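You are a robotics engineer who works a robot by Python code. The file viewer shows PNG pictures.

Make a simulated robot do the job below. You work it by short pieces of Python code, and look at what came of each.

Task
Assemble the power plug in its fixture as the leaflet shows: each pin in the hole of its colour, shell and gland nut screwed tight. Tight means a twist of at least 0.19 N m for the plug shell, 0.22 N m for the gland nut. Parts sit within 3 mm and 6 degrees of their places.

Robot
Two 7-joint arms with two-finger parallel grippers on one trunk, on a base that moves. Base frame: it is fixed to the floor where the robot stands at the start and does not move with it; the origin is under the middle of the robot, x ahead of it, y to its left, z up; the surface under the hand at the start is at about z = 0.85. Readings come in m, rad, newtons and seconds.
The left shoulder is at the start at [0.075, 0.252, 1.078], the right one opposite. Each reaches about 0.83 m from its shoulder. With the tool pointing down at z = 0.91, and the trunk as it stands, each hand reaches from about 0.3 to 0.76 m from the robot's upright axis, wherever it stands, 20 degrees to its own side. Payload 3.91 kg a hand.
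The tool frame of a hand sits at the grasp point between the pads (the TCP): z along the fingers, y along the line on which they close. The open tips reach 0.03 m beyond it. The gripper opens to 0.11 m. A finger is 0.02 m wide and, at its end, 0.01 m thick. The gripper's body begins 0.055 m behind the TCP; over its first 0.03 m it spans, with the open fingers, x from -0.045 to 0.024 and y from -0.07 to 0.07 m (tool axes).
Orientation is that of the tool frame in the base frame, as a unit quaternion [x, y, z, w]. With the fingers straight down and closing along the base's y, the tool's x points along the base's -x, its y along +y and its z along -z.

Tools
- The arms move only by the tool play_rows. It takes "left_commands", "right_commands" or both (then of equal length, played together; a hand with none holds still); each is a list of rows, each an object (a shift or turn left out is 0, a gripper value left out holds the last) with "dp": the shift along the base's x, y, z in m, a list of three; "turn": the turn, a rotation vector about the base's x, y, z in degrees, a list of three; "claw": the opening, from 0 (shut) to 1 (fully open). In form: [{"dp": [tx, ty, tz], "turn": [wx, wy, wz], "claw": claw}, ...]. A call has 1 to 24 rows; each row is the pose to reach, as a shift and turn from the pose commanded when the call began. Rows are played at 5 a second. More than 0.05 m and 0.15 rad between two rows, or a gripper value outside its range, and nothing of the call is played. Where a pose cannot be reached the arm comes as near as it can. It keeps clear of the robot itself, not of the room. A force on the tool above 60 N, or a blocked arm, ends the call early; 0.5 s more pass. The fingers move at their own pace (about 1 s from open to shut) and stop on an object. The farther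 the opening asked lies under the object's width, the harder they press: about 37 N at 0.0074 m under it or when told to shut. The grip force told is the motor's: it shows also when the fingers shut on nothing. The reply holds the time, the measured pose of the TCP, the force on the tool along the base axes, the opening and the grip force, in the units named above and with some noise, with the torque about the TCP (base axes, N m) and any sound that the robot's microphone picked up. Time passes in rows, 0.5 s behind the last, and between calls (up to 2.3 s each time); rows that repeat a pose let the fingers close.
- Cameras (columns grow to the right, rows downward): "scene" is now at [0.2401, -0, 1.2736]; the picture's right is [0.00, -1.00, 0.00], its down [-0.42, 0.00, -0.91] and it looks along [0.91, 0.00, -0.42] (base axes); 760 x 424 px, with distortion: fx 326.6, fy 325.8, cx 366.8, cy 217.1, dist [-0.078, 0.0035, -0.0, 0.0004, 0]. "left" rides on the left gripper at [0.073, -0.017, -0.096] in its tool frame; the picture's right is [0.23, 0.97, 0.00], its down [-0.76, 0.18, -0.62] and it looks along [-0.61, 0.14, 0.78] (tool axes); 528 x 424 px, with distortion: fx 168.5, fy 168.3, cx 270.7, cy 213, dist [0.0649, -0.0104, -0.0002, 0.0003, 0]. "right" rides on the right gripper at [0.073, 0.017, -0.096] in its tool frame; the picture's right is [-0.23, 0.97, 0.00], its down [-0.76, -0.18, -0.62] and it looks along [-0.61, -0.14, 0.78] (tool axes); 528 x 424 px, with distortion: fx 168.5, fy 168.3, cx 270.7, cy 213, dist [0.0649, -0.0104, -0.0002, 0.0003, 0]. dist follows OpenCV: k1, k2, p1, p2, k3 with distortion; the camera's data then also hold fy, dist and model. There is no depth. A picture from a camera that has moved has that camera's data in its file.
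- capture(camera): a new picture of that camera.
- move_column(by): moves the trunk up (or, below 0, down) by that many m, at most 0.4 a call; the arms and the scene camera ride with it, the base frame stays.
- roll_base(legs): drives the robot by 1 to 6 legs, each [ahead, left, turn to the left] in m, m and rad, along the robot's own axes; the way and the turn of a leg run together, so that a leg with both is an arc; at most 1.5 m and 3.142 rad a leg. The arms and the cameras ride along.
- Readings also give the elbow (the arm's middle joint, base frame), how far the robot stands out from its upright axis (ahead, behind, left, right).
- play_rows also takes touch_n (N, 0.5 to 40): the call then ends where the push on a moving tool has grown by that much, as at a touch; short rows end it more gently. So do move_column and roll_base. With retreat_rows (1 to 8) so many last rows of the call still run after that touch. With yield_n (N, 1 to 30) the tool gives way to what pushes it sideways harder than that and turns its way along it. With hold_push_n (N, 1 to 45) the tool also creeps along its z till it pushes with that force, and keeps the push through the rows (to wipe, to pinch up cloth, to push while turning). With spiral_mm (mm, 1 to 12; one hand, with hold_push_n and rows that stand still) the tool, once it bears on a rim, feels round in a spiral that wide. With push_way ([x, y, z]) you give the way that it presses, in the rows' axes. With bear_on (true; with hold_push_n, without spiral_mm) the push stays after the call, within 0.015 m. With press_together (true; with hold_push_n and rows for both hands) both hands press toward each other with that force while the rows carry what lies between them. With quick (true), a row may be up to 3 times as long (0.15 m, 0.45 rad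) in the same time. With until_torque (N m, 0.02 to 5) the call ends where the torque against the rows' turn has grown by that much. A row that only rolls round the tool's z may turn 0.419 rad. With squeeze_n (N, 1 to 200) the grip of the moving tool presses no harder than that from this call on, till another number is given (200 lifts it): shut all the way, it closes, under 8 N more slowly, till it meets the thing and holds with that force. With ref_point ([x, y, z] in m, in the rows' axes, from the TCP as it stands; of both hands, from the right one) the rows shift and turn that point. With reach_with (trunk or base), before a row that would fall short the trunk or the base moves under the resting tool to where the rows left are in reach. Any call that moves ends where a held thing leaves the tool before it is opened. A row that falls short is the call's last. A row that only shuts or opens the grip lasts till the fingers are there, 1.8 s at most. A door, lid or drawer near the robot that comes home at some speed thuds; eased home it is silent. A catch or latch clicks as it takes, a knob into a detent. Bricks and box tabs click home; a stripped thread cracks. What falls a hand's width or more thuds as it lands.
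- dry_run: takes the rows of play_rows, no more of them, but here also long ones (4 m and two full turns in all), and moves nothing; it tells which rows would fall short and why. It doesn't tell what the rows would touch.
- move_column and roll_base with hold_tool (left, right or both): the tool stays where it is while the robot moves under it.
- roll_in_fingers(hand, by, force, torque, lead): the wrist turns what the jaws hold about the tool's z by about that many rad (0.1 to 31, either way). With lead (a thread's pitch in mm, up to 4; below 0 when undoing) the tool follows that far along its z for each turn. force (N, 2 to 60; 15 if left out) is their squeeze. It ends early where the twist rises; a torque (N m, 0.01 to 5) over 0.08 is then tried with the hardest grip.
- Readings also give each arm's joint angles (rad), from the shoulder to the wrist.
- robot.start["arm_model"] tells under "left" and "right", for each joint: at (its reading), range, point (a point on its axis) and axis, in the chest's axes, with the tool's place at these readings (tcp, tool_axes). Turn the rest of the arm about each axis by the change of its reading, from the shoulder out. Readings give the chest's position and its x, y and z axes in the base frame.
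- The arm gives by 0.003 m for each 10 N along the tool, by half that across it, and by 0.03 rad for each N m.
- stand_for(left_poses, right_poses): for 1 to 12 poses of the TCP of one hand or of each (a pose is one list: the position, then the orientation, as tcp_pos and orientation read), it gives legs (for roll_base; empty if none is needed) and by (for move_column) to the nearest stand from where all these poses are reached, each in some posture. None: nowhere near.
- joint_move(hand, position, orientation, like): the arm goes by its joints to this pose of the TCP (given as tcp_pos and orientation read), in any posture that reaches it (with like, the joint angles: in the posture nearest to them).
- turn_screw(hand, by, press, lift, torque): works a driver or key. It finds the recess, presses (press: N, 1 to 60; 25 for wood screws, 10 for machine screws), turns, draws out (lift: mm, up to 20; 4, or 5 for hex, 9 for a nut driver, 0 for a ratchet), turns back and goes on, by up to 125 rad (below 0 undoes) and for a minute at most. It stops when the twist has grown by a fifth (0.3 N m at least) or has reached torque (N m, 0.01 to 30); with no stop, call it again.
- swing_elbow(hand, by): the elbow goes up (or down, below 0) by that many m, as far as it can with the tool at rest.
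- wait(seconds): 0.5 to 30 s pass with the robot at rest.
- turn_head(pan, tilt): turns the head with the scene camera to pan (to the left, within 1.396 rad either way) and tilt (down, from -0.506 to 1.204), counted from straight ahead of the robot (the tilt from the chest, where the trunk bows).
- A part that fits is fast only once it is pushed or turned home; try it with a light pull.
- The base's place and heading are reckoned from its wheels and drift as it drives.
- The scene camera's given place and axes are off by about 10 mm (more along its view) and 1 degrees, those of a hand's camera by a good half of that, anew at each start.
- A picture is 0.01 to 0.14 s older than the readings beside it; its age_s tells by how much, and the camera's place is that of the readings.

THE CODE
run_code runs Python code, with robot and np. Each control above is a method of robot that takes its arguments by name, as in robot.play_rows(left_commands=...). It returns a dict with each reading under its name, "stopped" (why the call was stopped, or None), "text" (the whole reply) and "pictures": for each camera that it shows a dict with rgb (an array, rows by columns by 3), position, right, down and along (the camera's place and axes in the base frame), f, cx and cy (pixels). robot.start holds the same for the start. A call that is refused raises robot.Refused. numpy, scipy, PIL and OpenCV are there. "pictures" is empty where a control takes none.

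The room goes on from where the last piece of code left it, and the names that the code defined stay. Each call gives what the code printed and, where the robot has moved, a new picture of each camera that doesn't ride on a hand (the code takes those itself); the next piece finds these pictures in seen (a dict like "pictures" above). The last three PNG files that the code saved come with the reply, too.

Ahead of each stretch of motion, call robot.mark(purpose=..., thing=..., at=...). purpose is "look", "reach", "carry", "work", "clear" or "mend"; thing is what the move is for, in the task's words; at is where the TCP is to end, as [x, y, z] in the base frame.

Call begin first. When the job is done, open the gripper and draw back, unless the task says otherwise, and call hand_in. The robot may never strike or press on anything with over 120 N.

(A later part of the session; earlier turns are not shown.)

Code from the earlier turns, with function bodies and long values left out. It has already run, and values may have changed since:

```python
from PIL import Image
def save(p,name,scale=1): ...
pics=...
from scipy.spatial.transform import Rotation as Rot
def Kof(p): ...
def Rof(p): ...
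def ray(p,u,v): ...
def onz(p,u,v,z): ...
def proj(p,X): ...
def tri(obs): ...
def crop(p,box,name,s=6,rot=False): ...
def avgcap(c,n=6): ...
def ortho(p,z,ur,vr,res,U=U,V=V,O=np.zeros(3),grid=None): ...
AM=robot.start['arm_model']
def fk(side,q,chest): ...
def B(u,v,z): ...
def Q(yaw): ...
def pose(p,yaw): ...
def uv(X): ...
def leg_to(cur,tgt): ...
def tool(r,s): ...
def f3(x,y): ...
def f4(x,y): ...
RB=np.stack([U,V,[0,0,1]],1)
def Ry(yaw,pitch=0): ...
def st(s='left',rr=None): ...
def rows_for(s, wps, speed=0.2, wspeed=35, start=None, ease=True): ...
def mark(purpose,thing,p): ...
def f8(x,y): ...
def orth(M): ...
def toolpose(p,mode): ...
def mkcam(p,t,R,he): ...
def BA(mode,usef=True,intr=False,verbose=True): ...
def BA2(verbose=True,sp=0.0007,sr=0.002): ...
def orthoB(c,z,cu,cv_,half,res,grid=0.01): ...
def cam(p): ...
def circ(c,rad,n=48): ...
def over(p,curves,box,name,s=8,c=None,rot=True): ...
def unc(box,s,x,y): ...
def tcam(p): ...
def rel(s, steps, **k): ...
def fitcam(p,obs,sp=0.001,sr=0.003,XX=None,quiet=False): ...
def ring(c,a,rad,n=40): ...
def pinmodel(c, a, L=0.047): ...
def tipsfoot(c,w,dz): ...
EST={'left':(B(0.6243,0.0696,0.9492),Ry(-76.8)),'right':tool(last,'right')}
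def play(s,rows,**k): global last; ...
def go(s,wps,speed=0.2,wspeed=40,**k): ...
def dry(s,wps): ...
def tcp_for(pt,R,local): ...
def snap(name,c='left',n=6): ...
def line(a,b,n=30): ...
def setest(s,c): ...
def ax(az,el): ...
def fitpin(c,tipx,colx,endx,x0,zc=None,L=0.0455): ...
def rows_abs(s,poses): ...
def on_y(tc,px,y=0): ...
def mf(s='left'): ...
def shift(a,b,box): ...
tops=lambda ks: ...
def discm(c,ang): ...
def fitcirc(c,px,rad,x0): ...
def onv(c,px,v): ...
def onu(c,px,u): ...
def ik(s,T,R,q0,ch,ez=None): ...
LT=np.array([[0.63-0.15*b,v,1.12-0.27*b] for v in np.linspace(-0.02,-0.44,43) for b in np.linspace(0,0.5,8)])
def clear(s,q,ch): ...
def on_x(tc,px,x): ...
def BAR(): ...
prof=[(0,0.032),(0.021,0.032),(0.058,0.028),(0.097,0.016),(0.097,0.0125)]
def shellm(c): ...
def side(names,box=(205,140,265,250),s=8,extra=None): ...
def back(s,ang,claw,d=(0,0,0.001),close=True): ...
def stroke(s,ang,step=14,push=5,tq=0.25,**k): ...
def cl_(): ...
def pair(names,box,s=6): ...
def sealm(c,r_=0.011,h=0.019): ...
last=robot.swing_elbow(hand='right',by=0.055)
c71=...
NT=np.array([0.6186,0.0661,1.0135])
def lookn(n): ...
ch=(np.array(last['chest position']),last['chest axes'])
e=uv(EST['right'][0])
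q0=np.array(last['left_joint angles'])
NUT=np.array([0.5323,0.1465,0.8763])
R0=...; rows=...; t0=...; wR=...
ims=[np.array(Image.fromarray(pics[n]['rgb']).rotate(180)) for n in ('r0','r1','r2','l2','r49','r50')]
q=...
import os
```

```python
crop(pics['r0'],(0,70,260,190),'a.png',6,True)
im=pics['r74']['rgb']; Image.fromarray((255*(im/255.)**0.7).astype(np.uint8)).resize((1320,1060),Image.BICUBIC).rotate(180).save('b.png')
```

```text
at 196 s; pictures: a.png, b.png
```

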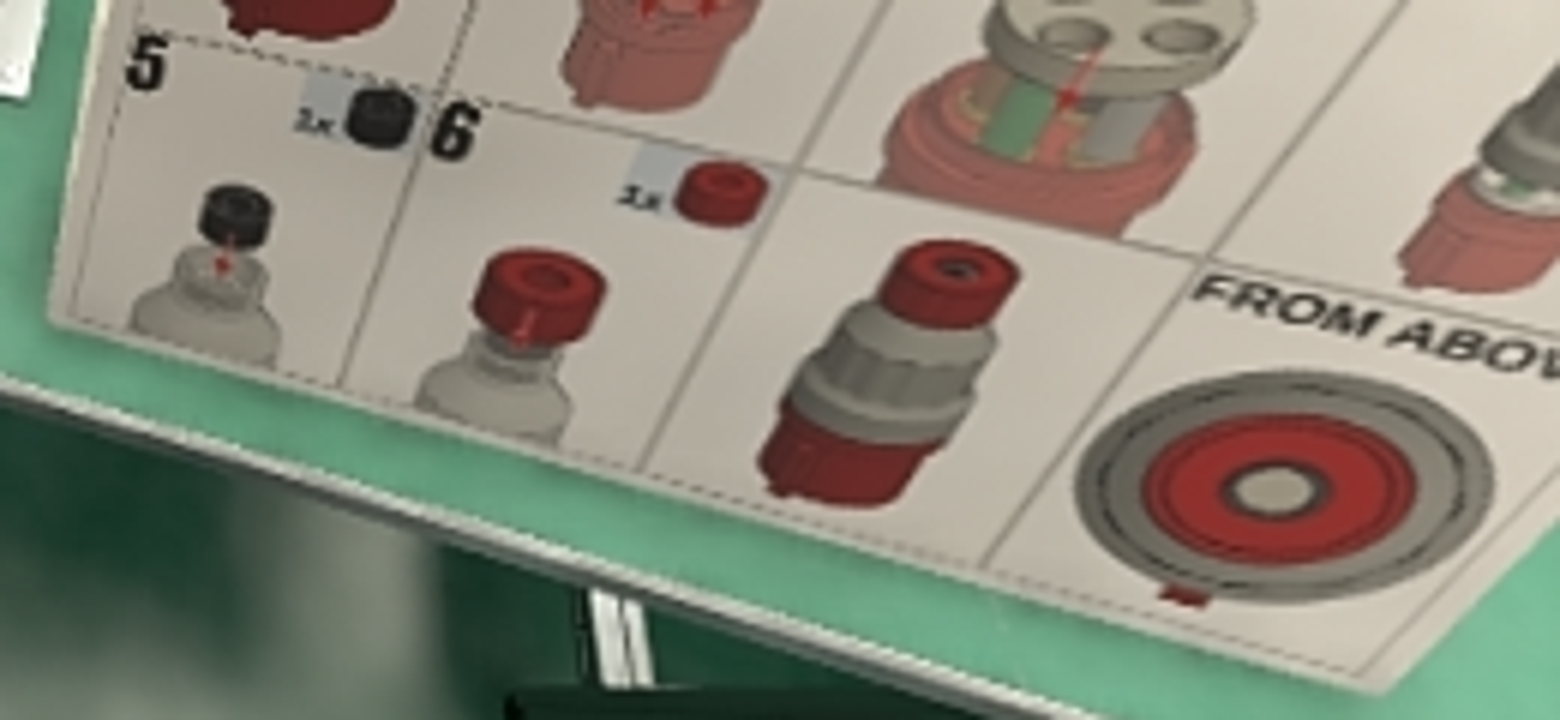

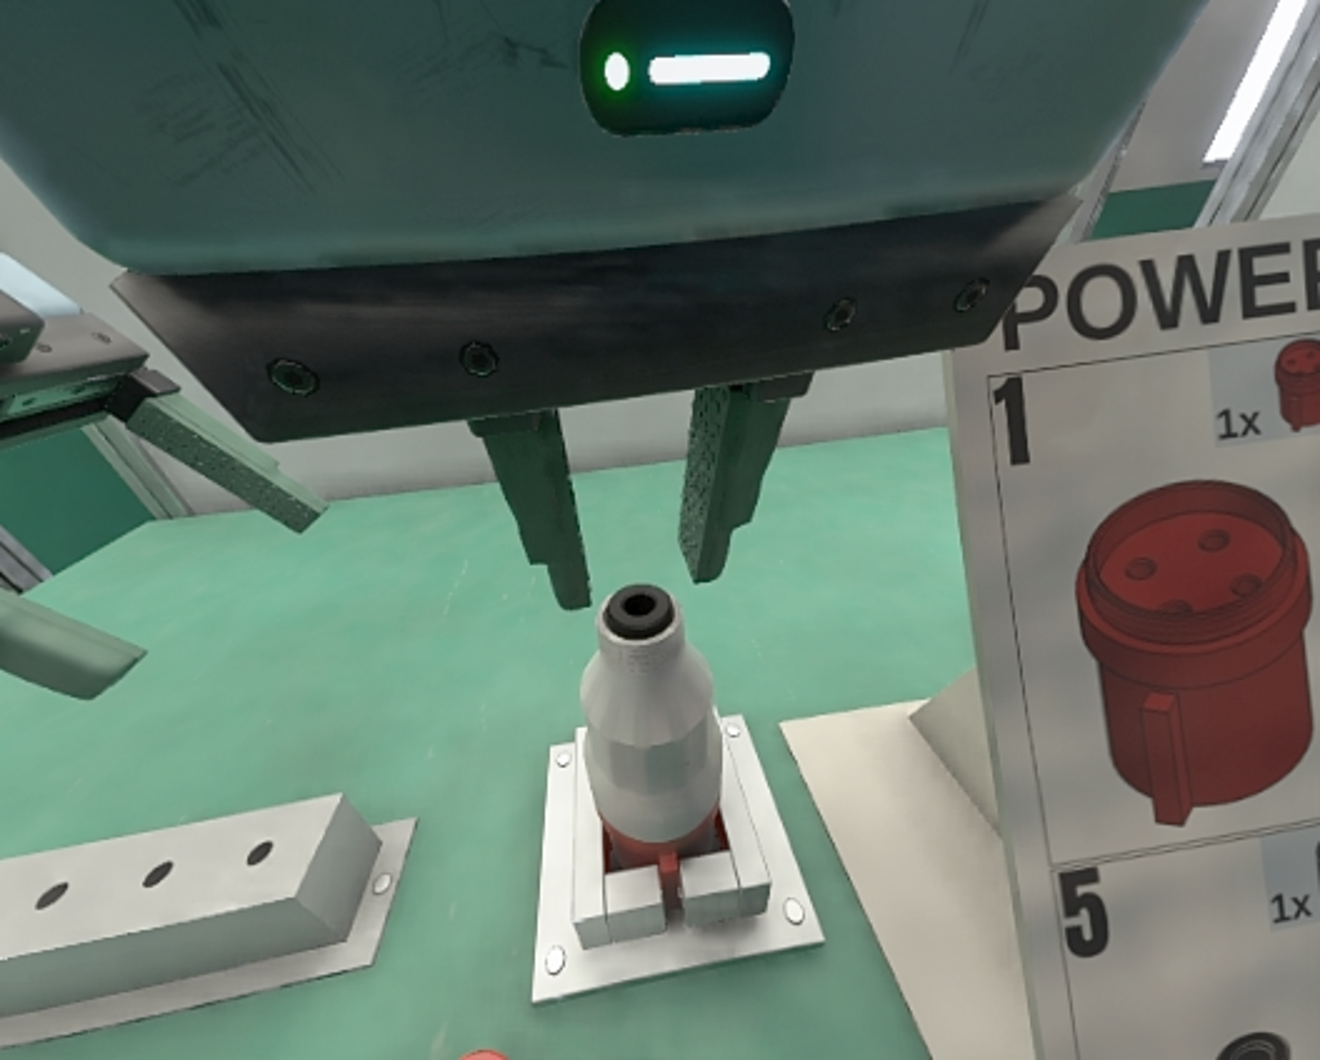

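```python
e=uv(EST['right'][0])
wR=[(tuple(e+[0.002,0.001,0.02]),None,0.04),((0.72,0.055,1.13),None,0.5),((0.82,-0.16,1.18),None,0.8)]
rows=rows_for('right',wR,0.2,40,start=EST['right']); txt=robot.dry_run(right_commands=rows)['text']; print(len(rows),txt)
assert 'every row' in txt
mark('clear','seal',wR[-1][0]); play('right',rows); cl_()
mark('reach','gland nut',(0.5323,0.1465,0.8855))
last=robot.roll_base(legs=[[-0.07,0,0]]); st('left'); st('right'); cl_()
for s in ('left','right'): EST[s]=tool(last,s)
p=snap('l76','left'); crop(p,(0,0,528,300),'a.png',3,True)
```

```text
11 every row is in reach
t=198.9 right uvz [ 0.8177 -0.1606  1.1777] ypr [  5.45 -19.9   -0.26] F [-0.7 -0.2  0.1] T [-0.02 -0.05  0.  ] w 0.0886 g 0.0 stop None
   q [1.957, 0.504, -1.548, 1.864, -1.665, 1.543, -1.874] elbow [ 0.664 -0.459  1.328] chest [ 0.3483 -0.0711  1.2577] {"right joints allow a turn about the tool's z of": [4.887, -1.047]}
   est [ 0.82 -0.16  1.18] [  5. -20.  -0.]
clear (array([0.194, 0.211]), array([ 0.664, -0.458,  1.328]))
t=200.6 left uvz [0.6079 0.2487 1.04  ] ypr [-95.13 -34.89  -0.1 ] F [ 0.1 -0.4 -0.1] T [0.01 0.02 0.  ] w 0.0887 g 0.1 stop None
   q [0.983, 1.489, -0.99, 2.114, 2.004, -1.19, -1.182] elbow [0.35  0.513 1.232] chest [ 0.2809 -0.0724  1.2581] {}
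t=200.6 right uvz [ 0.7514 -0.1616  1.1762] ypr [  5.45 -19.9   -0.26] F [-0.1  0.5  0.4] T [-0.01  0.02 -0.02] w 0.0886 g 0.1 stop None
   q [1.957, 0.504, -1.548, 1.862, -1.665, 1.543, -1.874] elbow [ 0.593 -0.458  1.328] chest [ 0.2809 -0.0724  1.2581] {}
clear (array([0.21 , 0.211]), array([ 0.597, -0.46 ,  1.328]))
at 201 s; pictures: scene, a.png
```

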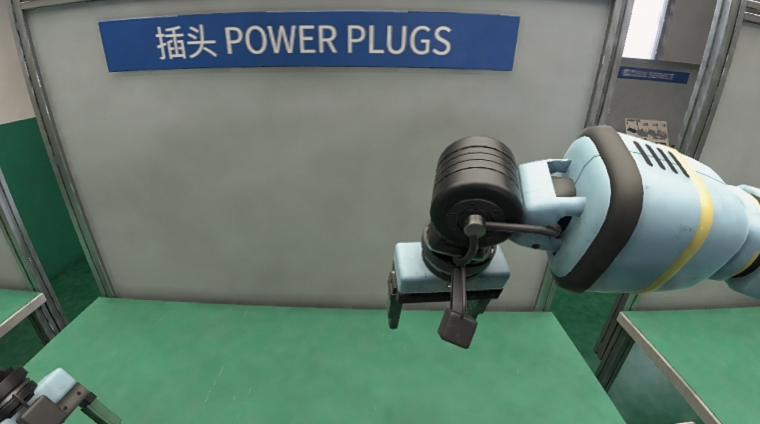

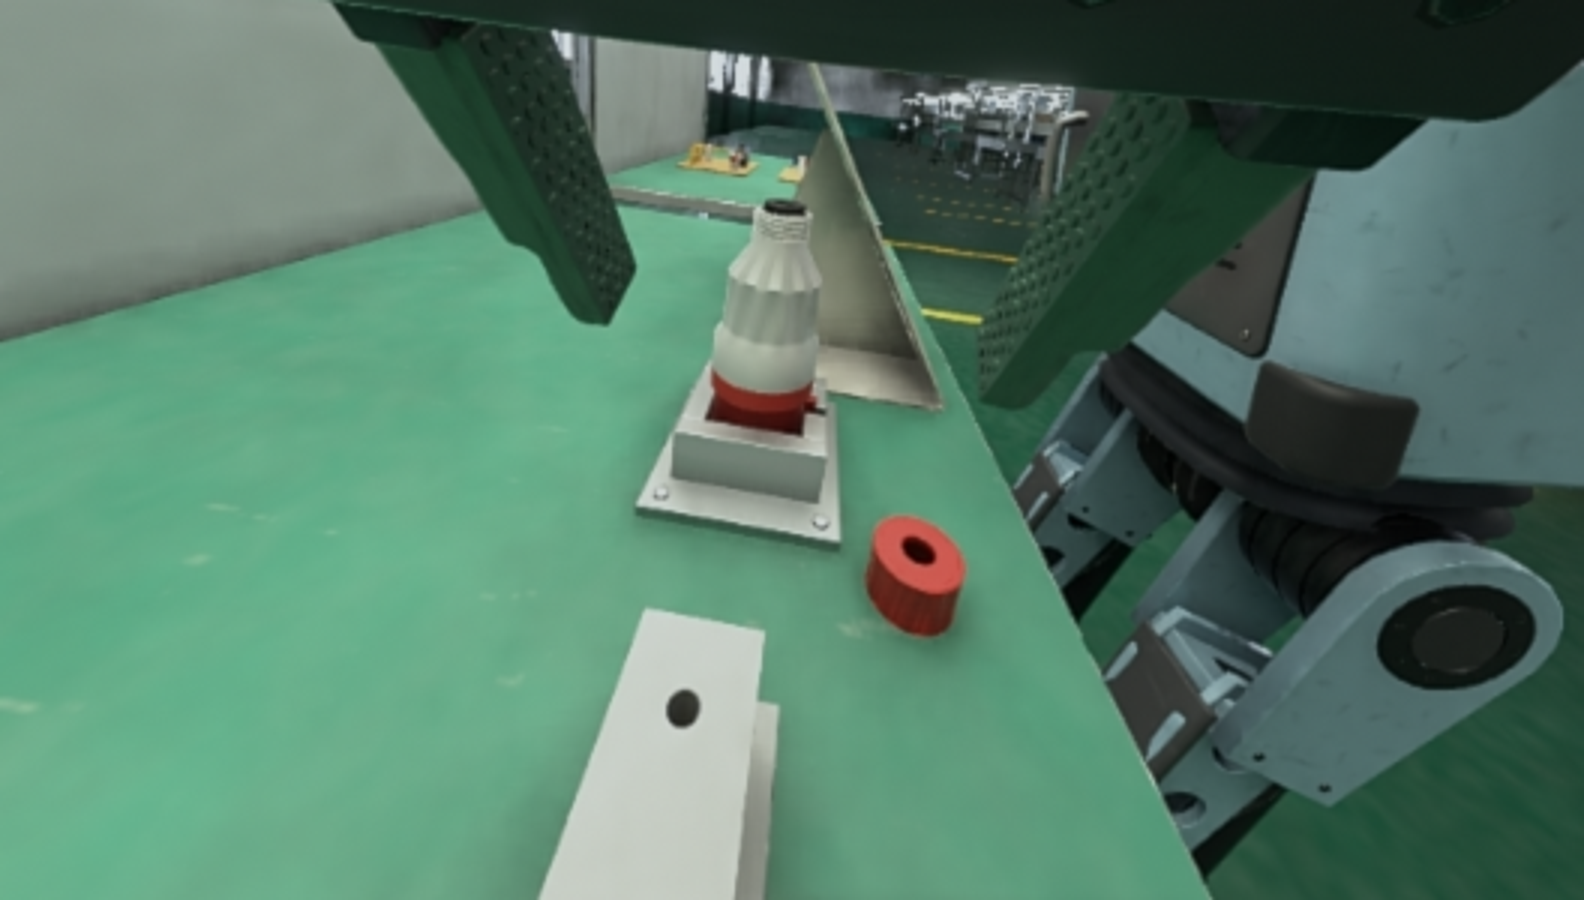

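```python
p=pics['l76']
c76=fitcam(p,{'sFL':f3(821,522),'sBL':f3(661,492),'fFL':f3(839,540),'fBL':f3(637,506),'rH':f3(683,708),'tBR':f3(646,609),'tFR':f3(765,632),'nut':f3(918,550)},sp=0.003,sr=0.005)
def nutm(c,r_=0.021,h=0.0248): return [circ(c,r_,40),circ(np.array(c)-[0,0,h],r_,40),circ(c,0.0075,20)]
over(p,nutm(NUT)+[circ(NT,0.016,30)],(195,75,325,245),'a.png',6,c76)
setest('left',c76)
Rg=Ry(-42,0); G=np.array([0.5323,0.1465,0.8865])
wL=[((0.55,0.175,0.99),Ry(-50,6),0.62),(tuple(G+[0,0,0.06]),Rg,0.56),(tuple(G+[0,0,0.03]),Rg,0.56)]
rows=rows_for('left',wL,0.2,40,start=EST['left']); print(len(rows))
ch=(np.array(last['chest position']),last['chest axes'])
t0,R0=EST['left']; q=np.array(last['left_joint angles'])
for r_ in rows:
    t=t0+r_['dp']; R=Rot.from_rotvec(r_['turn'],degrees=True).as_matrix()@R0
    q,er=ik('left',uv(t),R,q,ch); print(uv(t).round(3),'cam',uv(t+R@[0.073,-0.017,-0.096]).round(3),q.round(2),round(er,2),uv(fk('left',q,ch)[0][3]).round(3))
print(robot.dry_run(left_commands=rows+rows_abs('left',[(G,Rg)]))['text'])
```

```text
fit d [-0.001   0.      0.0012  0.0012 -0.006  -0.0006] res px [ 0.3  0.5 -0.5 -0.2 -0.1 -0.5  0.5  0.3 -0.4 -0.   0.1 -0.1  0.3  0.1 -0.1 -0.2] true tcp [0.6069 0.2487 1.0412]
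10
[0.604 0.247 1.041] cam [0.592 0.361 1.082] [ 0.99  1.5  -0.99  2.15  1.96 -1.17 -1.08] 0.0 [0.349 0.51  1.236]
[0.598 0.241 1.038] cam [0.574 0.349 1.088] [ 0.99  1.51 -0.99  2.23  1.85 -1.16 -0.87] 0.0 [0.347 0.51  1.238]
[0.591 0.232 1.034] cam [0.556 0.333 1.092] [ 1.    1.5  -1.    2.31  1.72 -1.16 -0.63] 0.0 [0.35  0.51  1.235]
[0.583 0.221 1.027] cam [0.538 0.313 1.093] [ 1.    1.47 -1.01  2.38  1.59 -1.2  -0.38] 0.0 [0.358 0.508 1.228]
[0.573 0.208 1.018] cam [0.521 0.29  1.091] [ 1.    1.41 -1.03  2.45  1.45 -1.28 -0.13] 0.0 [0.372 0.504 1.214]
[0.564 0.195 1.007] cam [0.504 0.264 1.087] [ 1.05  1.33 -1.12  2.49  1.34 -1.37  0.11] 1.35 [0.394 0.496 1.2  ]
[0.553 0.18  0.994] cam [0.489 0.237 1.08 ] [ 2.09  1.14 -2.3   2.49  1.31 -1.1   0.44] 10.05 [0.458 0.472 1.294]
[0.54  0.159 0.973] cam [0.473 0.203 1.065] [ 2.2   0.83 -2.55  2.49  1.25 -0.92  0.81] 10.48 [0.524 0.412 1.344]
[0.532 0.146 0.937] cam [0.467 0.183 1.033] [ 2.04  0.74 -2.51  2.48  1.12 -0.96  1.04] 0.0 [0.554 0.39  1.315]
[0.532 0.146 0.916] cam [0.467 0.183 1.012] [ 1.98  0.73 -2.51  2.44  1.06 -0.94  1.06] 0.0 [0.56  0.387 1.298]
left hand would fall short: row 7, 8 (row 7: joint 4 at its end (1 is at the shoulder); short by 0.011 m and 0.07 rad; another posture of the arm reaches the last pose; with reach_with the robot looks for a place from which the rows are in reach)
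at 201 s; pictures: scene, a.png
```

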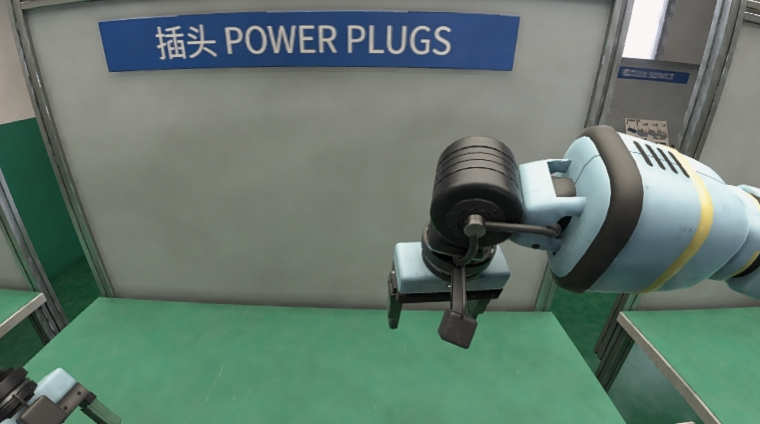

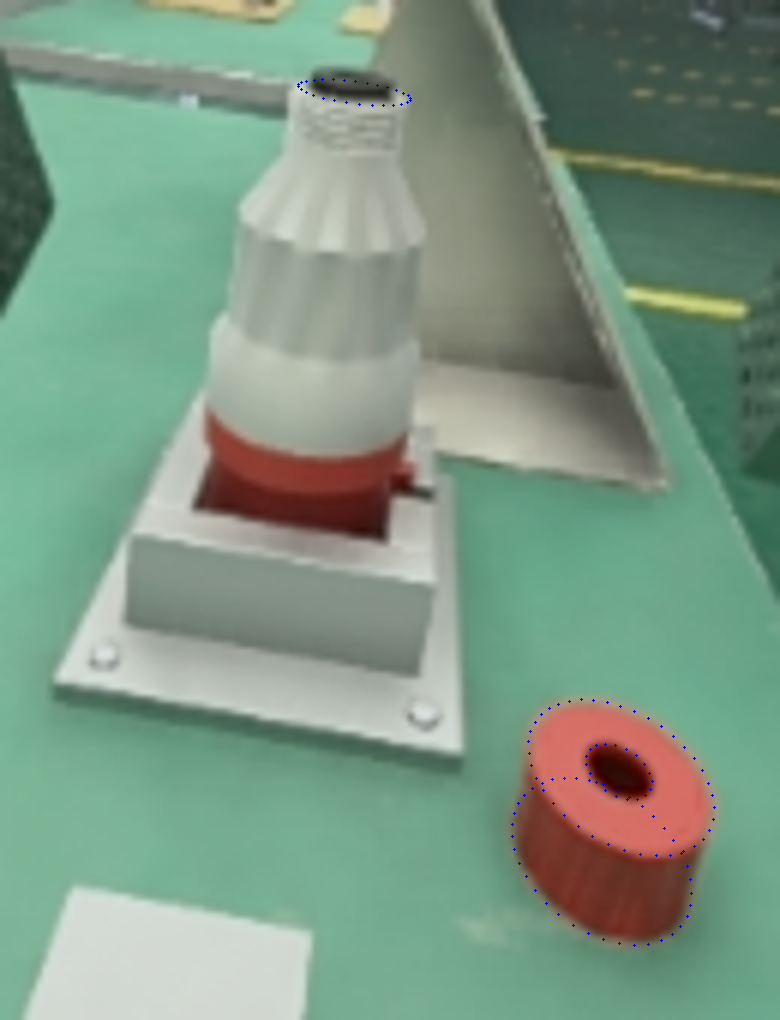

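```python
def handpts(w,nut=False):
    g=lambda xs,ys,zs: np.array(np.meshgrid(xs,ys,zs)).reshape(3,-1).T
    P=[g(np.linspace(-0.045,0.024,6),np.linspace(-0.075,0.075,11),[-0.055,-0.085,-0.12]),g([-0.01,0.01],[-w/2-0.014,-w/2,w/2,w/2+0.014],np.linspace(-0.055,0.03,8))]
    if nut: P+=[np.array([[0.021*np.cos(a),0.021*np.sin(a),z] for a in np.linspace(0,6.28,16) for z in (0.01,0.035)])]
    return np.vstack(P)
def clr(t,R,P):
    Q=(t+P@R.T)@RB; r_=np.linalg.norm(Q[:,:2]-NT[:2],axis=1)
    d1=np.hypot(np.maximum(r_-0.032,0),np.maximum(Q[:,2]-0.985,0)); d2=np.hypot(np.maximum(r_-0.017,0),np.maximum(Q[:,2]-1.018,0))
    d3=np.linalg.norm(np.maximum(np.maximum([0.6,0.222,0]-Q,Q-[0.64,0.392,0.9062]),0),axis=1)
    return np.round([min(d1.min(),d2.min()),d3.min(),np.linalg.norm(Q[:,None]-LT[None],axis=2).min()],3)
def sim(rows,P,q=None):
    t0,R0=EST['left']; q=np.array(last['left_joint angles']) if q is None else q
    for r_ in rows:
        t=t0+r_['dp']; R=Rot.from_rotvec(r_['turn'],degrees=True).as_matrix()@R0
        q,er=ik('left',uv(t),R,q,ch); print(uv(t).round(3),'cam',uv(t+R@[0.073,-0.017,-0.096]).round(3),q.round(2),round(er,2),clr(t,R,P))
    return q
wL=[((0.574,0.19,0.985),Ry(-70,14),0.62),((0.543,0.155,0.938),Ry(-47,2),0.56),(tuple(G+[0,0,0.027]),Rg,0.56)]
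rows=rows_for('left',wL,0.2,40,start=EST['left']); print(len(rows))
q=sim(rows,handpts(0.07))
car=rows_abs('left',[(G,Rg),(G+[0.001,0,0.02],Rg),((0.552,0.148,0.96),Ry(-35,0)),((0.575,0.138,1.02),Ry(-15,0)),((0.60,0.105,1.065),Ry(10,0)),((0.6186,0.0661,1.065),Ry(25,0)),((0.6186,0.0661,1.04),Ry(25,0))])
sim(car,handpts(0.042,True),q)
print(robot.dry_run(left_commands=rows+car)['text'])
```

```text
9
[0.603 0.241 1.034] cam [0.591 0.354 1.077] [ 0.98  1.49 -1.    2.17  1.93 -1.16 -1.06] 0.0 [0.121 0.097 0.238]
[0.596 0.225 1.021] cam [0.572 0.332 1.073] [ 0.97  1.47 -1.02  2.27  1.74 -1.13 -0.8 ] 0.0 [0.108 0.083 0.22 ]
[0.588 0.21  1.007] cam [0.554 0.31  1.069] [ 0.97  1.42 -1.04  2.35  1.55 -1.16 -0.53] 0.0 [0.099 0.068 0.202]
[0.579 0.197 0.993] cam [0.536 0.286 1.064] [ 0.96  1.35 -1.07  2.41  1.37 -1.24 -0.27] 0.0 [0.091 0.056 0.184]
[0.57  0.185 0.979] cam [0.519 0.263 1.057] [ 0.95  1.27 -1.1   2.46  1.24 -1.34 -0.03] 0.0 [0.083 0.044 0.16 ]
[0.562 0.174 0.967] cam [0.504 0.241 1.051] [ 0.94  1.19 -1.14  2.47  1.15 -1.44  0.17] 0.0 [0.069 0.035 0.137]
[0.552 0.164 0.953] cam [0.49  0.218 1.043] [ 0.92  1.11 -1.17  2.48  1.08 -1.54  0.37] 0.0 [0.053 0.031 0.116]
[0.54  0.153 0.932] cam [0.475 0.195 1.027] [ 0.88  1.03 -1.22  2.46  1.01 -1.62  0.54] 0.0 [0.041 0.042 0.097]
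[0.532 0.146 0.914] cam [0.467 0.183 1.01 ] [ 0.85  0.99 -1.25  2.44  0.95 -1.63  0.62] 0.0 [0.041 0.053 0.091]
[0.532 0.146 0.886] cam [0.467 0.183 0.982] [ 0.8   0.98 -1.28  2.38  0.88 -1.58  0.6 ] 0.0 [0.041 0.044 0.091]
[0.533 0.146 0.906] cam [0.468 0.183 1.002] [ 0.84  0.99 -1.26  2.42  0.93 -1.62  0.61] 0.0 [0.04  0.061 0.09 ]
[0.552 0.148 0.96 ] cam [0.482 0.176 1.056] [ 0.94  0.98 -1.15  2.45  1.11 -1.72  0.74] 0.0 [0.039 0.059 0.084]
[0.575 0.138 1.02 ] cam [0.5   0.14  1.116] [ 1.07  0.9  -1.03  2.43  1.31 -1.86  1.12] 0.0 [0.024 0.099 0.075]
[0.6   0.105 1.065] cam [0.531 0.076 1.161] [ 1.2   0.74 -0.99  2.33  1.42 -1.98  1.63] 0.0 [0.013 0.152 0.053]
[0.619 0.066 1.065] cam [0.56  0.02  1.161] [ 1.24  0.6  -1.05  2.23  1.39 -1.99  1.92] 0.0 [0.013 0.176 0.008]
[0.619 0.066 1.04 ] cam [0.56  0.02  1.136] [ 1.2   0.62 -1.08  2.22  1.32 -1.95  1.9 ] 0.0 [0.004 0.159 0.01 ]
every row is in reach
at 201 s; pictures: scene
```

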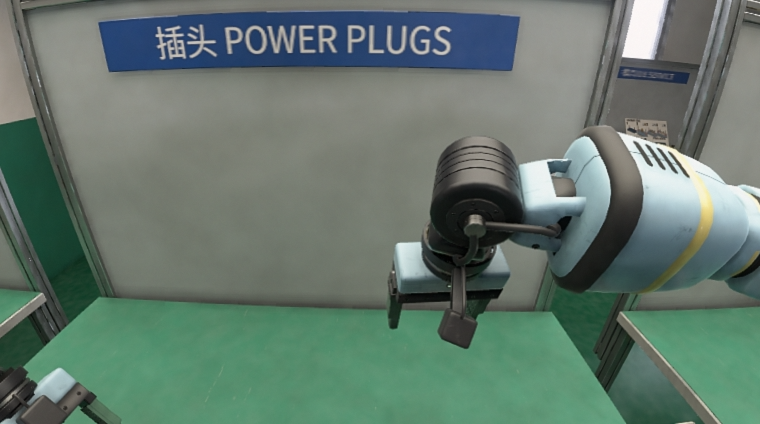

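```python
play('left',rows)
p=snap('l77','left'); crop(p,(0,0,528,300),'a.png',3,True)
over(p,nutm(NUT),(215,125,315,225),'b.png',9)
```

```text
t=202.9 left uvz [0.5314 0.1464 0.912 ] ypr [-41.89   0.13   0.19] F [-1.   0.7  0.1] T [ 0.01 -0.03 -0.02] w 0.0615 g 0.1 stop None
   q [0.84, 0.979, -1.243, 2.431, 0.944, -1.641, 0.621] elbow [0.44  0.439 1.099] chest [ 0.2791 -0.0717  1.2585] {"left joints allow a turn about the tool's z of": [3.84, -2.618]}
   est [0.5323 0.1465 0.9135] [-42.   0.   0.]
at 203 s; pictures: scene, a.png, b.png
```

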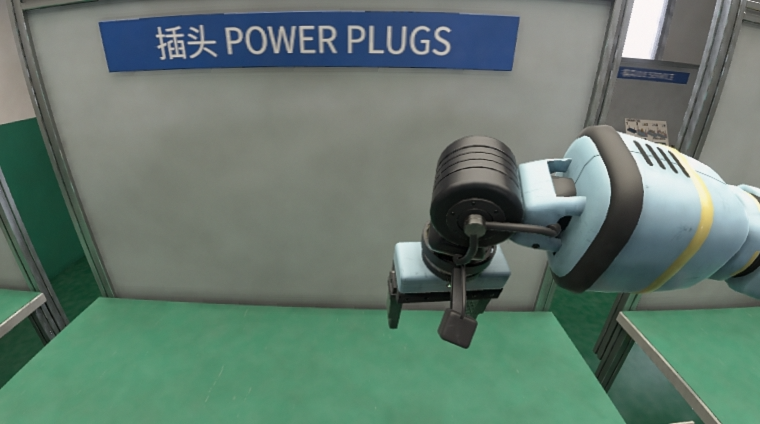

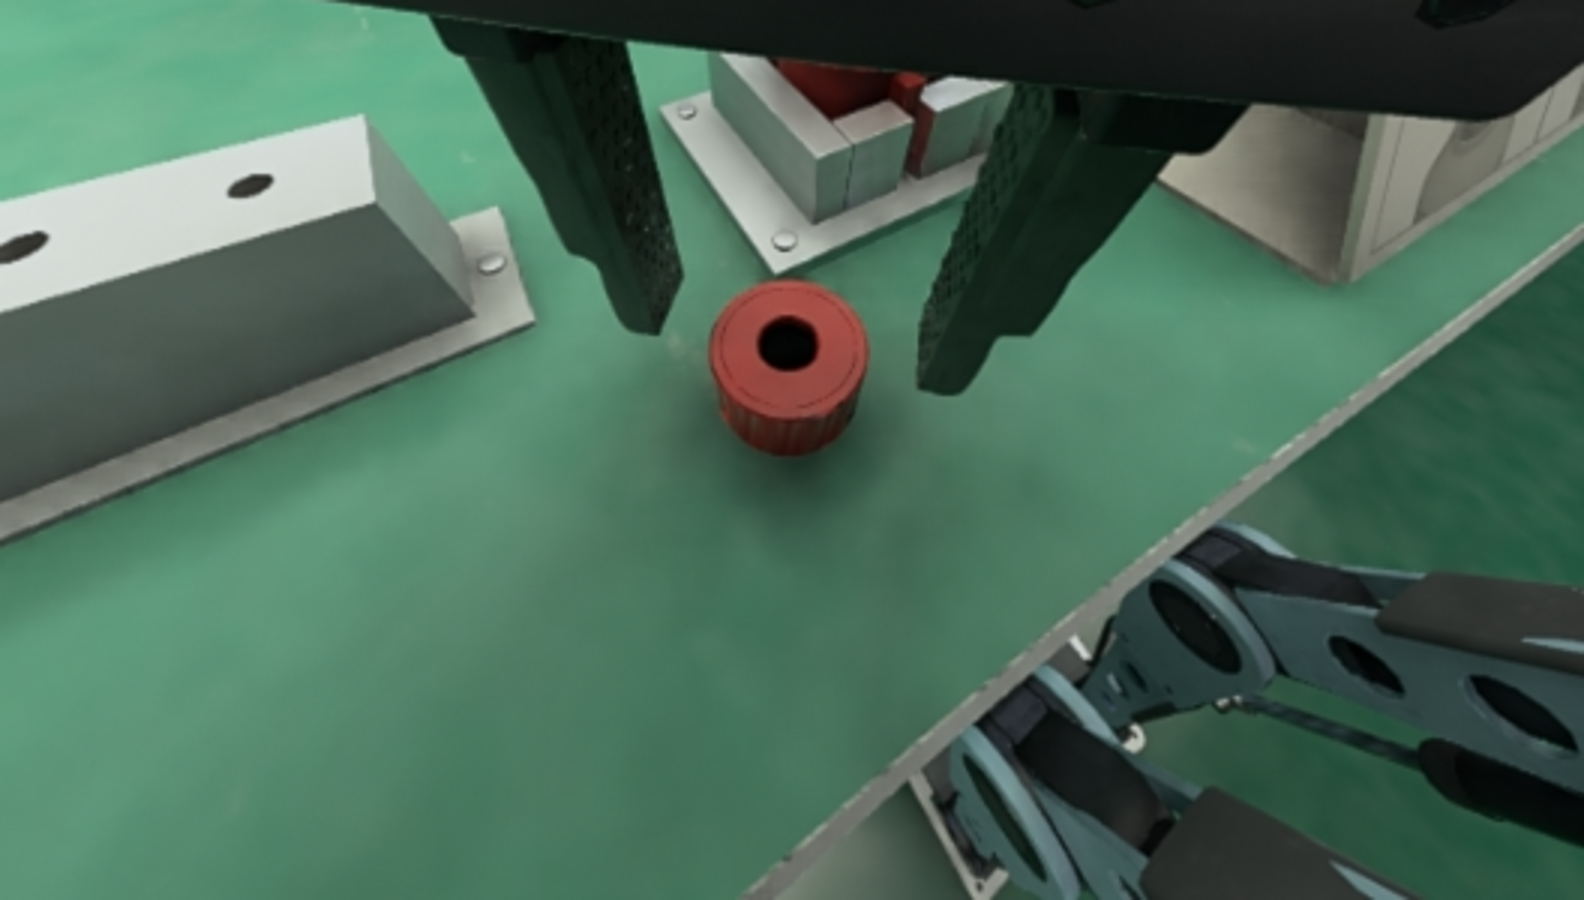

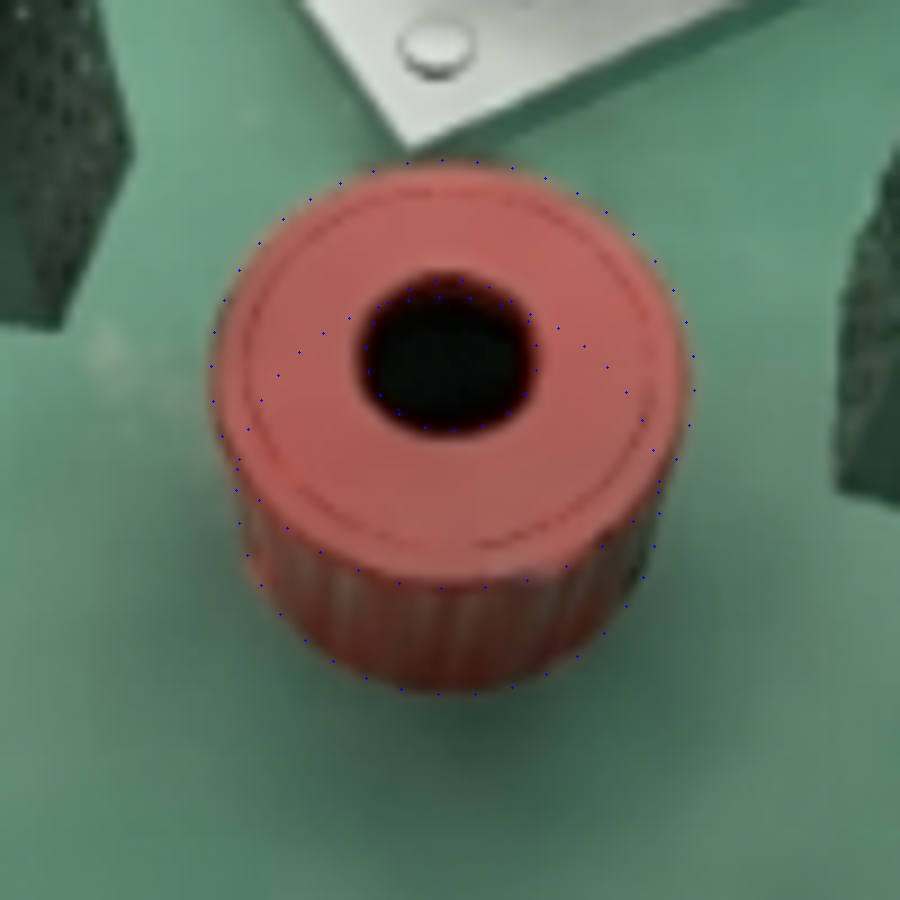

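```python
c77=fitcam(pics['l77'],{'sFL':f3(784,240),'sBL':f3(686,111),'fFL':f3(776,275),'fBL':f3(660,107),'rH':f3(250,185),'tBR':f3(363,114),'tFR':f3(375,201),'rS':f3(491,263),'nut':f3(788,343)},sp=0.002,sr=0.004)
d=G-c77['tcp']; print(d); assert np.abs(d[:2]).max()<0.002
du,dv=d[:2]*0.7
rel('left',[(du*.3,dv*.3,-0.006),(du*.7,dv*.7,-0.016),(du,dv,-0.024),(du,dv,d[2]),(du,dv,d[2],None,0.0)],squeeze_n=15)
p=snap('l78','left'); crop(p,(0,0,528,300),'a.png',3,True)
over(p,nutm(NUT),(215,140,315,240),'b.png',9)
```

```text
fit d [ 0.0003 -0.0006 -0.0001  0.0017  0.0003 -0.0002] res px [ 0.   0.2 -0.1 -0.1 -0.3  0.3  0.3 -0.4 -0.1 -0.2 -0.2 -0.1  0.1  0.1  0.5  0.7 -0.1 -0.3] true tcp [0.5326 0.1459 0.9134]
[-0.0003  0.0006 -0.0269]
t=205.3 left uvz [0.5321 0.1451 0.8861] ypr [-41.96  -0.03   0.16] F [ 0.  -0.2 -0.9] T [0.02 0.01 0.03] w 0.0402 g 11.4 stop None
   q [0.796, 0.972, -1.274, 2.377, 0.878, -1.585, 0.592] elbow [0.436 0.437 1.088] chest [ 0.2791 -0.0716  1.2585] {"left joints allow a turn about the tool's z of": [3.84, -2.793]}
   est [0.5321 0.1469 0.8866] [-42.   0.   0.]
at 205 s; pictures: scene, a.png, b.png
```

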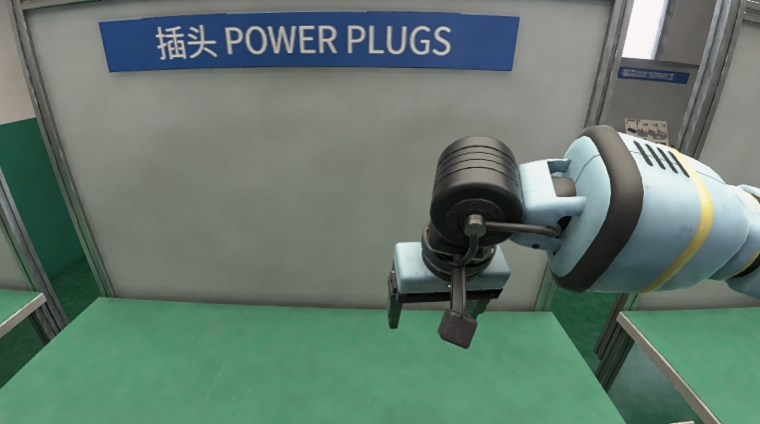

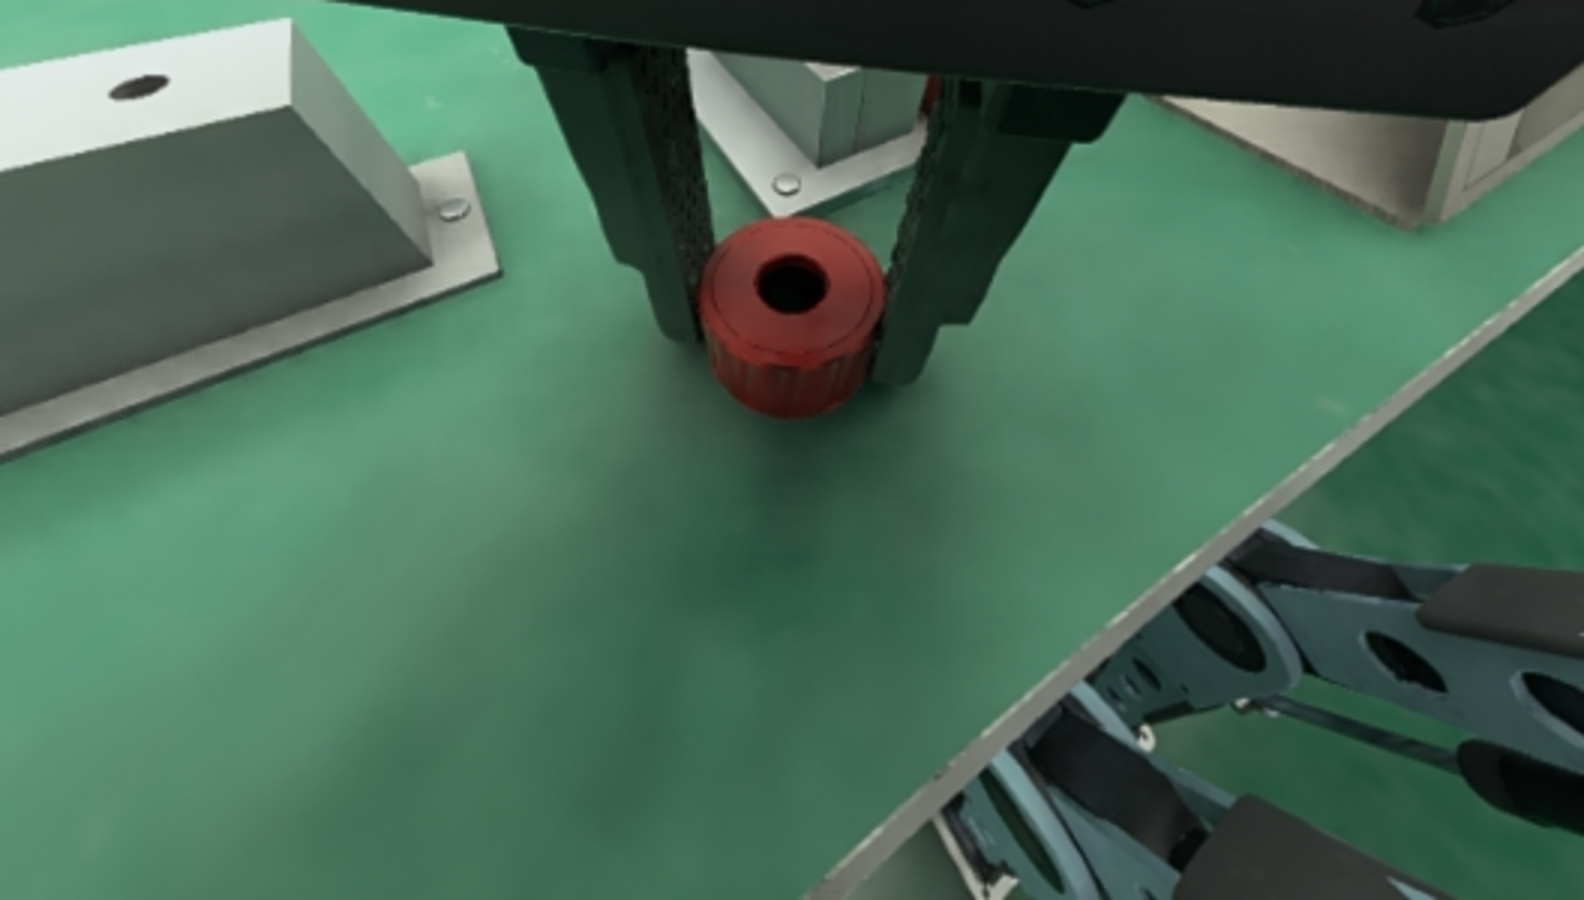

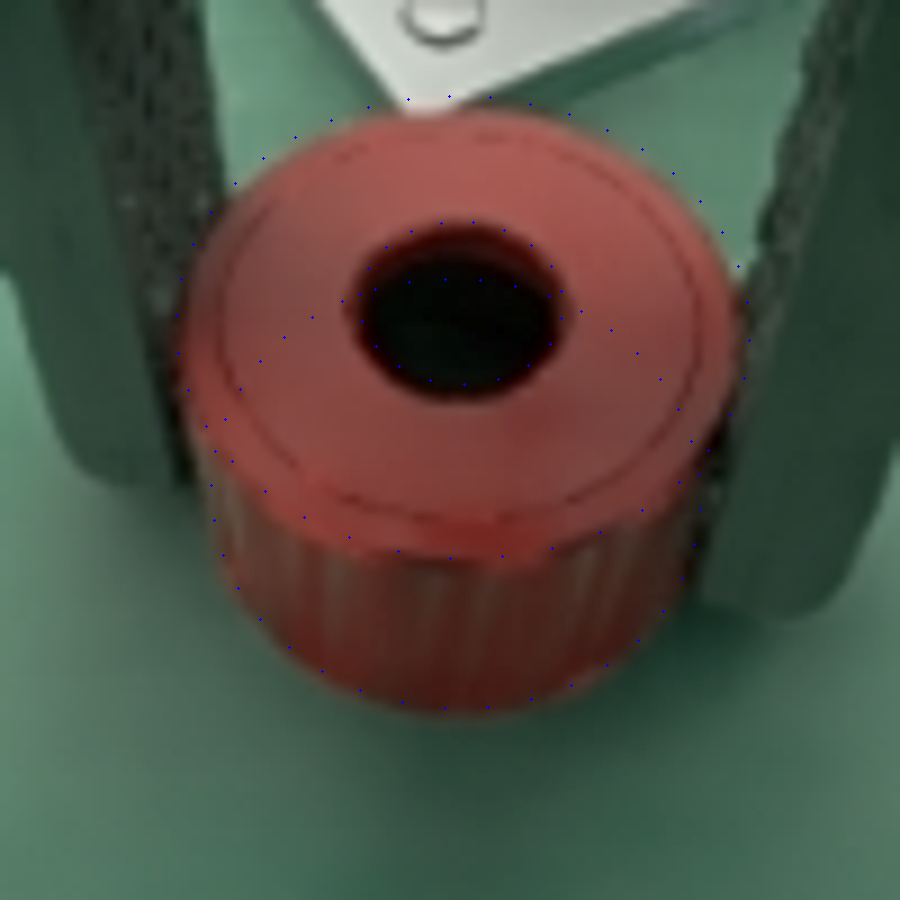

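```python
c78=fitcam(pics['l78'],{'sFL':f3(787,183),'rH':f3(139,86),'tBR':f3(291,18),'tFR':f3(291,103),'rS':f3(454,208),'rBR':f3(464,152),'rFR':f3(501,271)},sp=0.001,sr=0.003)
nt=onz(c78,*f3(792,284),0.8763); print(nt)
NLOC=c78['Rt'].T@((B(*nt) if nt[1]>0 else nt)-B(*c78['tcp'])); print('nut top in tool',NLOC)
Rn=Ry(25,0); H=np.array([0.6195,0.0667,1.064])
wL=[(tuple(G+[0.001,0,0.02]),Rg,None),((0.554,0.148,0.96),Ry(-33,0),None),((0.574,0.14,1.025),Ry(-13,0),None),((0.598,0.108,1.068),Ry(8,0),None),(tuple(H),Rn,None)]
rows=rows_for('left',wL,0.12,35,start=EST['left']); txt=robot.dry_run(left_commands=rows)['text']; print(len(rows),txt); sim(rows,handpts(0.04,True))
assert 'every row' in txt and np.abs(NLOC[:2]).max()<0.0015
mark('carry','gland nut',(0.6195,0.0667,1.045)); play('left',rows)
p=snap('l79','left'); crop(p,(0,0,528,300),'a.png',3,True)
```

```text
fit d [ 0.0016  0.0001 -0.0001 -0.0009 -0.0017 -0.0039] res px [-0.5 -0.1 -0.3 -0.2  0.1  0.1  0.  -0.2  0.6  0.4 -0.2  0.   0.3  0.2] true tcp [0.5336 0.147  0.8865]
[ 0.5397 -0.1201  0.8763]
nut top in tool [ 0.0007 -0.0002  0.0102]
12 every row is in reach
[0.533 0.147 0.899] cam [0.467 0.183 0.995] [ 0.81  0.98 -1.26  2.41  0.91 -1.61  0.6 ] 0.0 [0.041 0.055 0.09 ]
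[0.538 0.147 0.923] cam [0.47  0.18  1.019] [ 0.85  0.98 -1.21  2.44  0.98 -1.66  0.66] 0.0 [0.037 0.064 0.086]
[0.548 0.148 0.946] cam [0.479 0.176 1.042] [ 0.9   0.98 -1.16  2.44  1.07 -1.7   0.72] 0.0 [0.032 0.058 0.084]
[0.557 0.148 0.97 ] cam [0.485 0.169 1.066] [ 0.95  0.97 -1.11  2.45  1.15 -1.75  0.82] 0.0 [0.033 0.063 0.082]
[0.565 0.146 0.996] cam [0.491 0.158 1.092] [ 1.    0.95 -1.06  2.45  1.23 -1.81  0.96] 0.0 [0.038 0.078 0.08 ]
[0.572 0.142 1.019] cam [0.497 0.145 1.115] [ 1.05  0.91 -1.01  2.44  1.31 -1.86  1.11] 0.0 [0.029 0.097 0.078]
[0.579 0.135 1.039] cam [0.504 0.128 1.135] [ 1.09  0.87 -0.98  2.42  1.37 -1.91  1.26] 0.0 [0.029 0.116 0.075]
[0.588 0.124 1.057] cam [0.515 0.108 1.153] [ 1.15  0.81 -0.96  2.39  1.42 -1.96  1.42] 0.0 [0.018 0.137 0.069]
[0.597 0.111 1.068] cam [0.526 0.085 1.164] [ 1.19  0.75 -0.97  2.35  1.43 -1.99  1.57] 0.0 [0.019 0.152 0.059]
[0.605 0.095 1.068] cam [0.538 0.061 1.164] [ 1.21  0.7  -1.    2.31  1.42 -1.99  1.71] 0.0 [0.015 0.16  0.043]
[0.614 0.077 1.066] cam [0.553 0.034 1.162] [ 1.23  0.64 -1.03  2.26  1.4  -1.99  1.85] 0.0 [0.013 0.17  0.021]
[0.62  0.067 1.064] cam [0.561 0.02  1.16 ] [ 1.24  0.6  -1.05  2.23  1.38 -1.99  1.92] 0.0 [0.011 0.175 0.009]
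t=208.2 left uvz [0.6184 0.0656 1.0629] ypr [24.91  0.12  0.11] F [0.8 0.3 0.1] T [ 0.01 -0.    0.02] w 0.0399 g 14.6 stop None
   q [1.477, 0.677, -1.311, 2.222, 1.485, -1.77, 1.946] elbow [0.573 0.366 1.197] chest [ 0.2793 -0.0716  1.2583] {"left joints allow a turn about the tool's z of": [4.887, -1.047]}
   est [0.6195 0.0667 1.064 ] [25.  0.  0.]
at 208 s; pictures: scene, a.png
```

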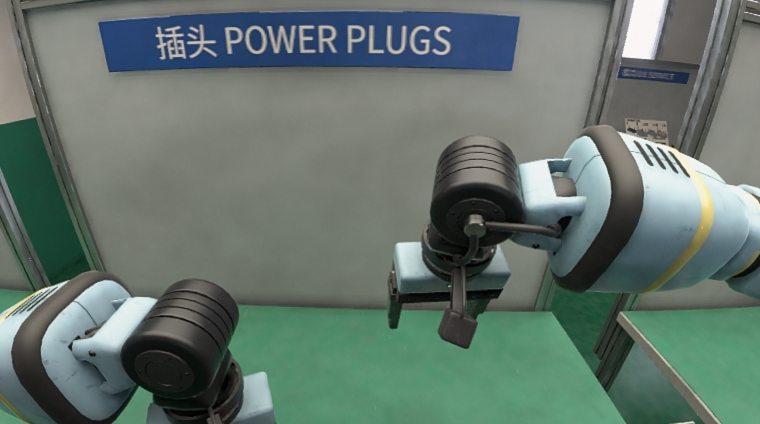

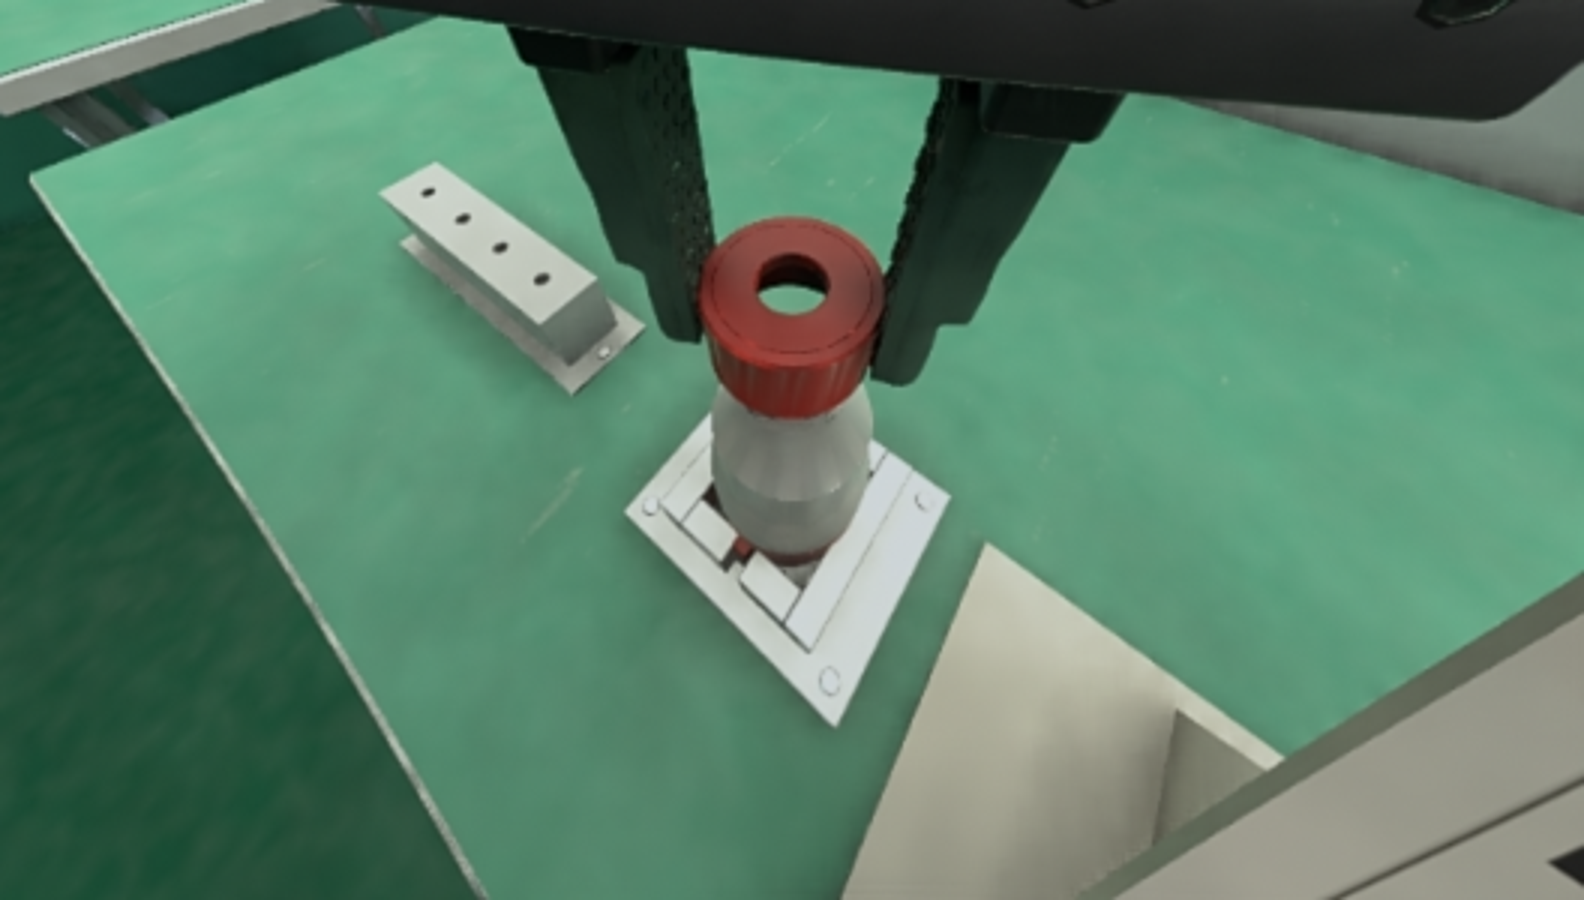

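```python
p=pics['l79']
c79=fitcam(p,{'sFL':f3(651,505),'sFR':f3(829,681),'fFL':f3(624,512),'fFR':f3(836,728),'rH':f3(542,279),'rHGy':f3(501,247),'rHK':f3(428,192),'tBR':f3(597,279),'tFR':f3(540,324),'tFL':f3(379,193),'rS':f3(604,352)},sp=0.0015,sr=0.003)
print(prof); print('nut top',c79['tcp']+RB.T@c79['Rt']@NLOC)
over(p,shellm([0.6195,0.0667,0.9157]),(220,100,310,190),'a.png',10,c79)
over(pics['r71'],shellm([0.6195,0.0667,0.9157]),(215,75,315,195),'b.png',8,c71)
over(pics['l76'],shellm([0.6195,0.0667,0.9157]),(240,155,300,240),'c.png',11,c76)
```

```text
fit d [-0.002   0.0005  0.0002  0.0003  0.0011 -0.0048] res px [ 0.1  0.2 -0.1 -0.3 -0.3 -0.1  0.2  0.1 -0.  -0.2 -0.  -0.3 -0.2 -0.2  0.1  0.2  0.1 -0.1 -0.   0.3  0.4  0.5] true tcp [0.6175 0.0672 1.0642]
[(0, 0.032), (0.021, 0.032), (0.058, 0.028), (0.097, 0.016), (0.097, 0.0125)]
nut top [0.6169 0.0667 1.0539]
at 208 s; pictures: a.png, b.png, c.png
```

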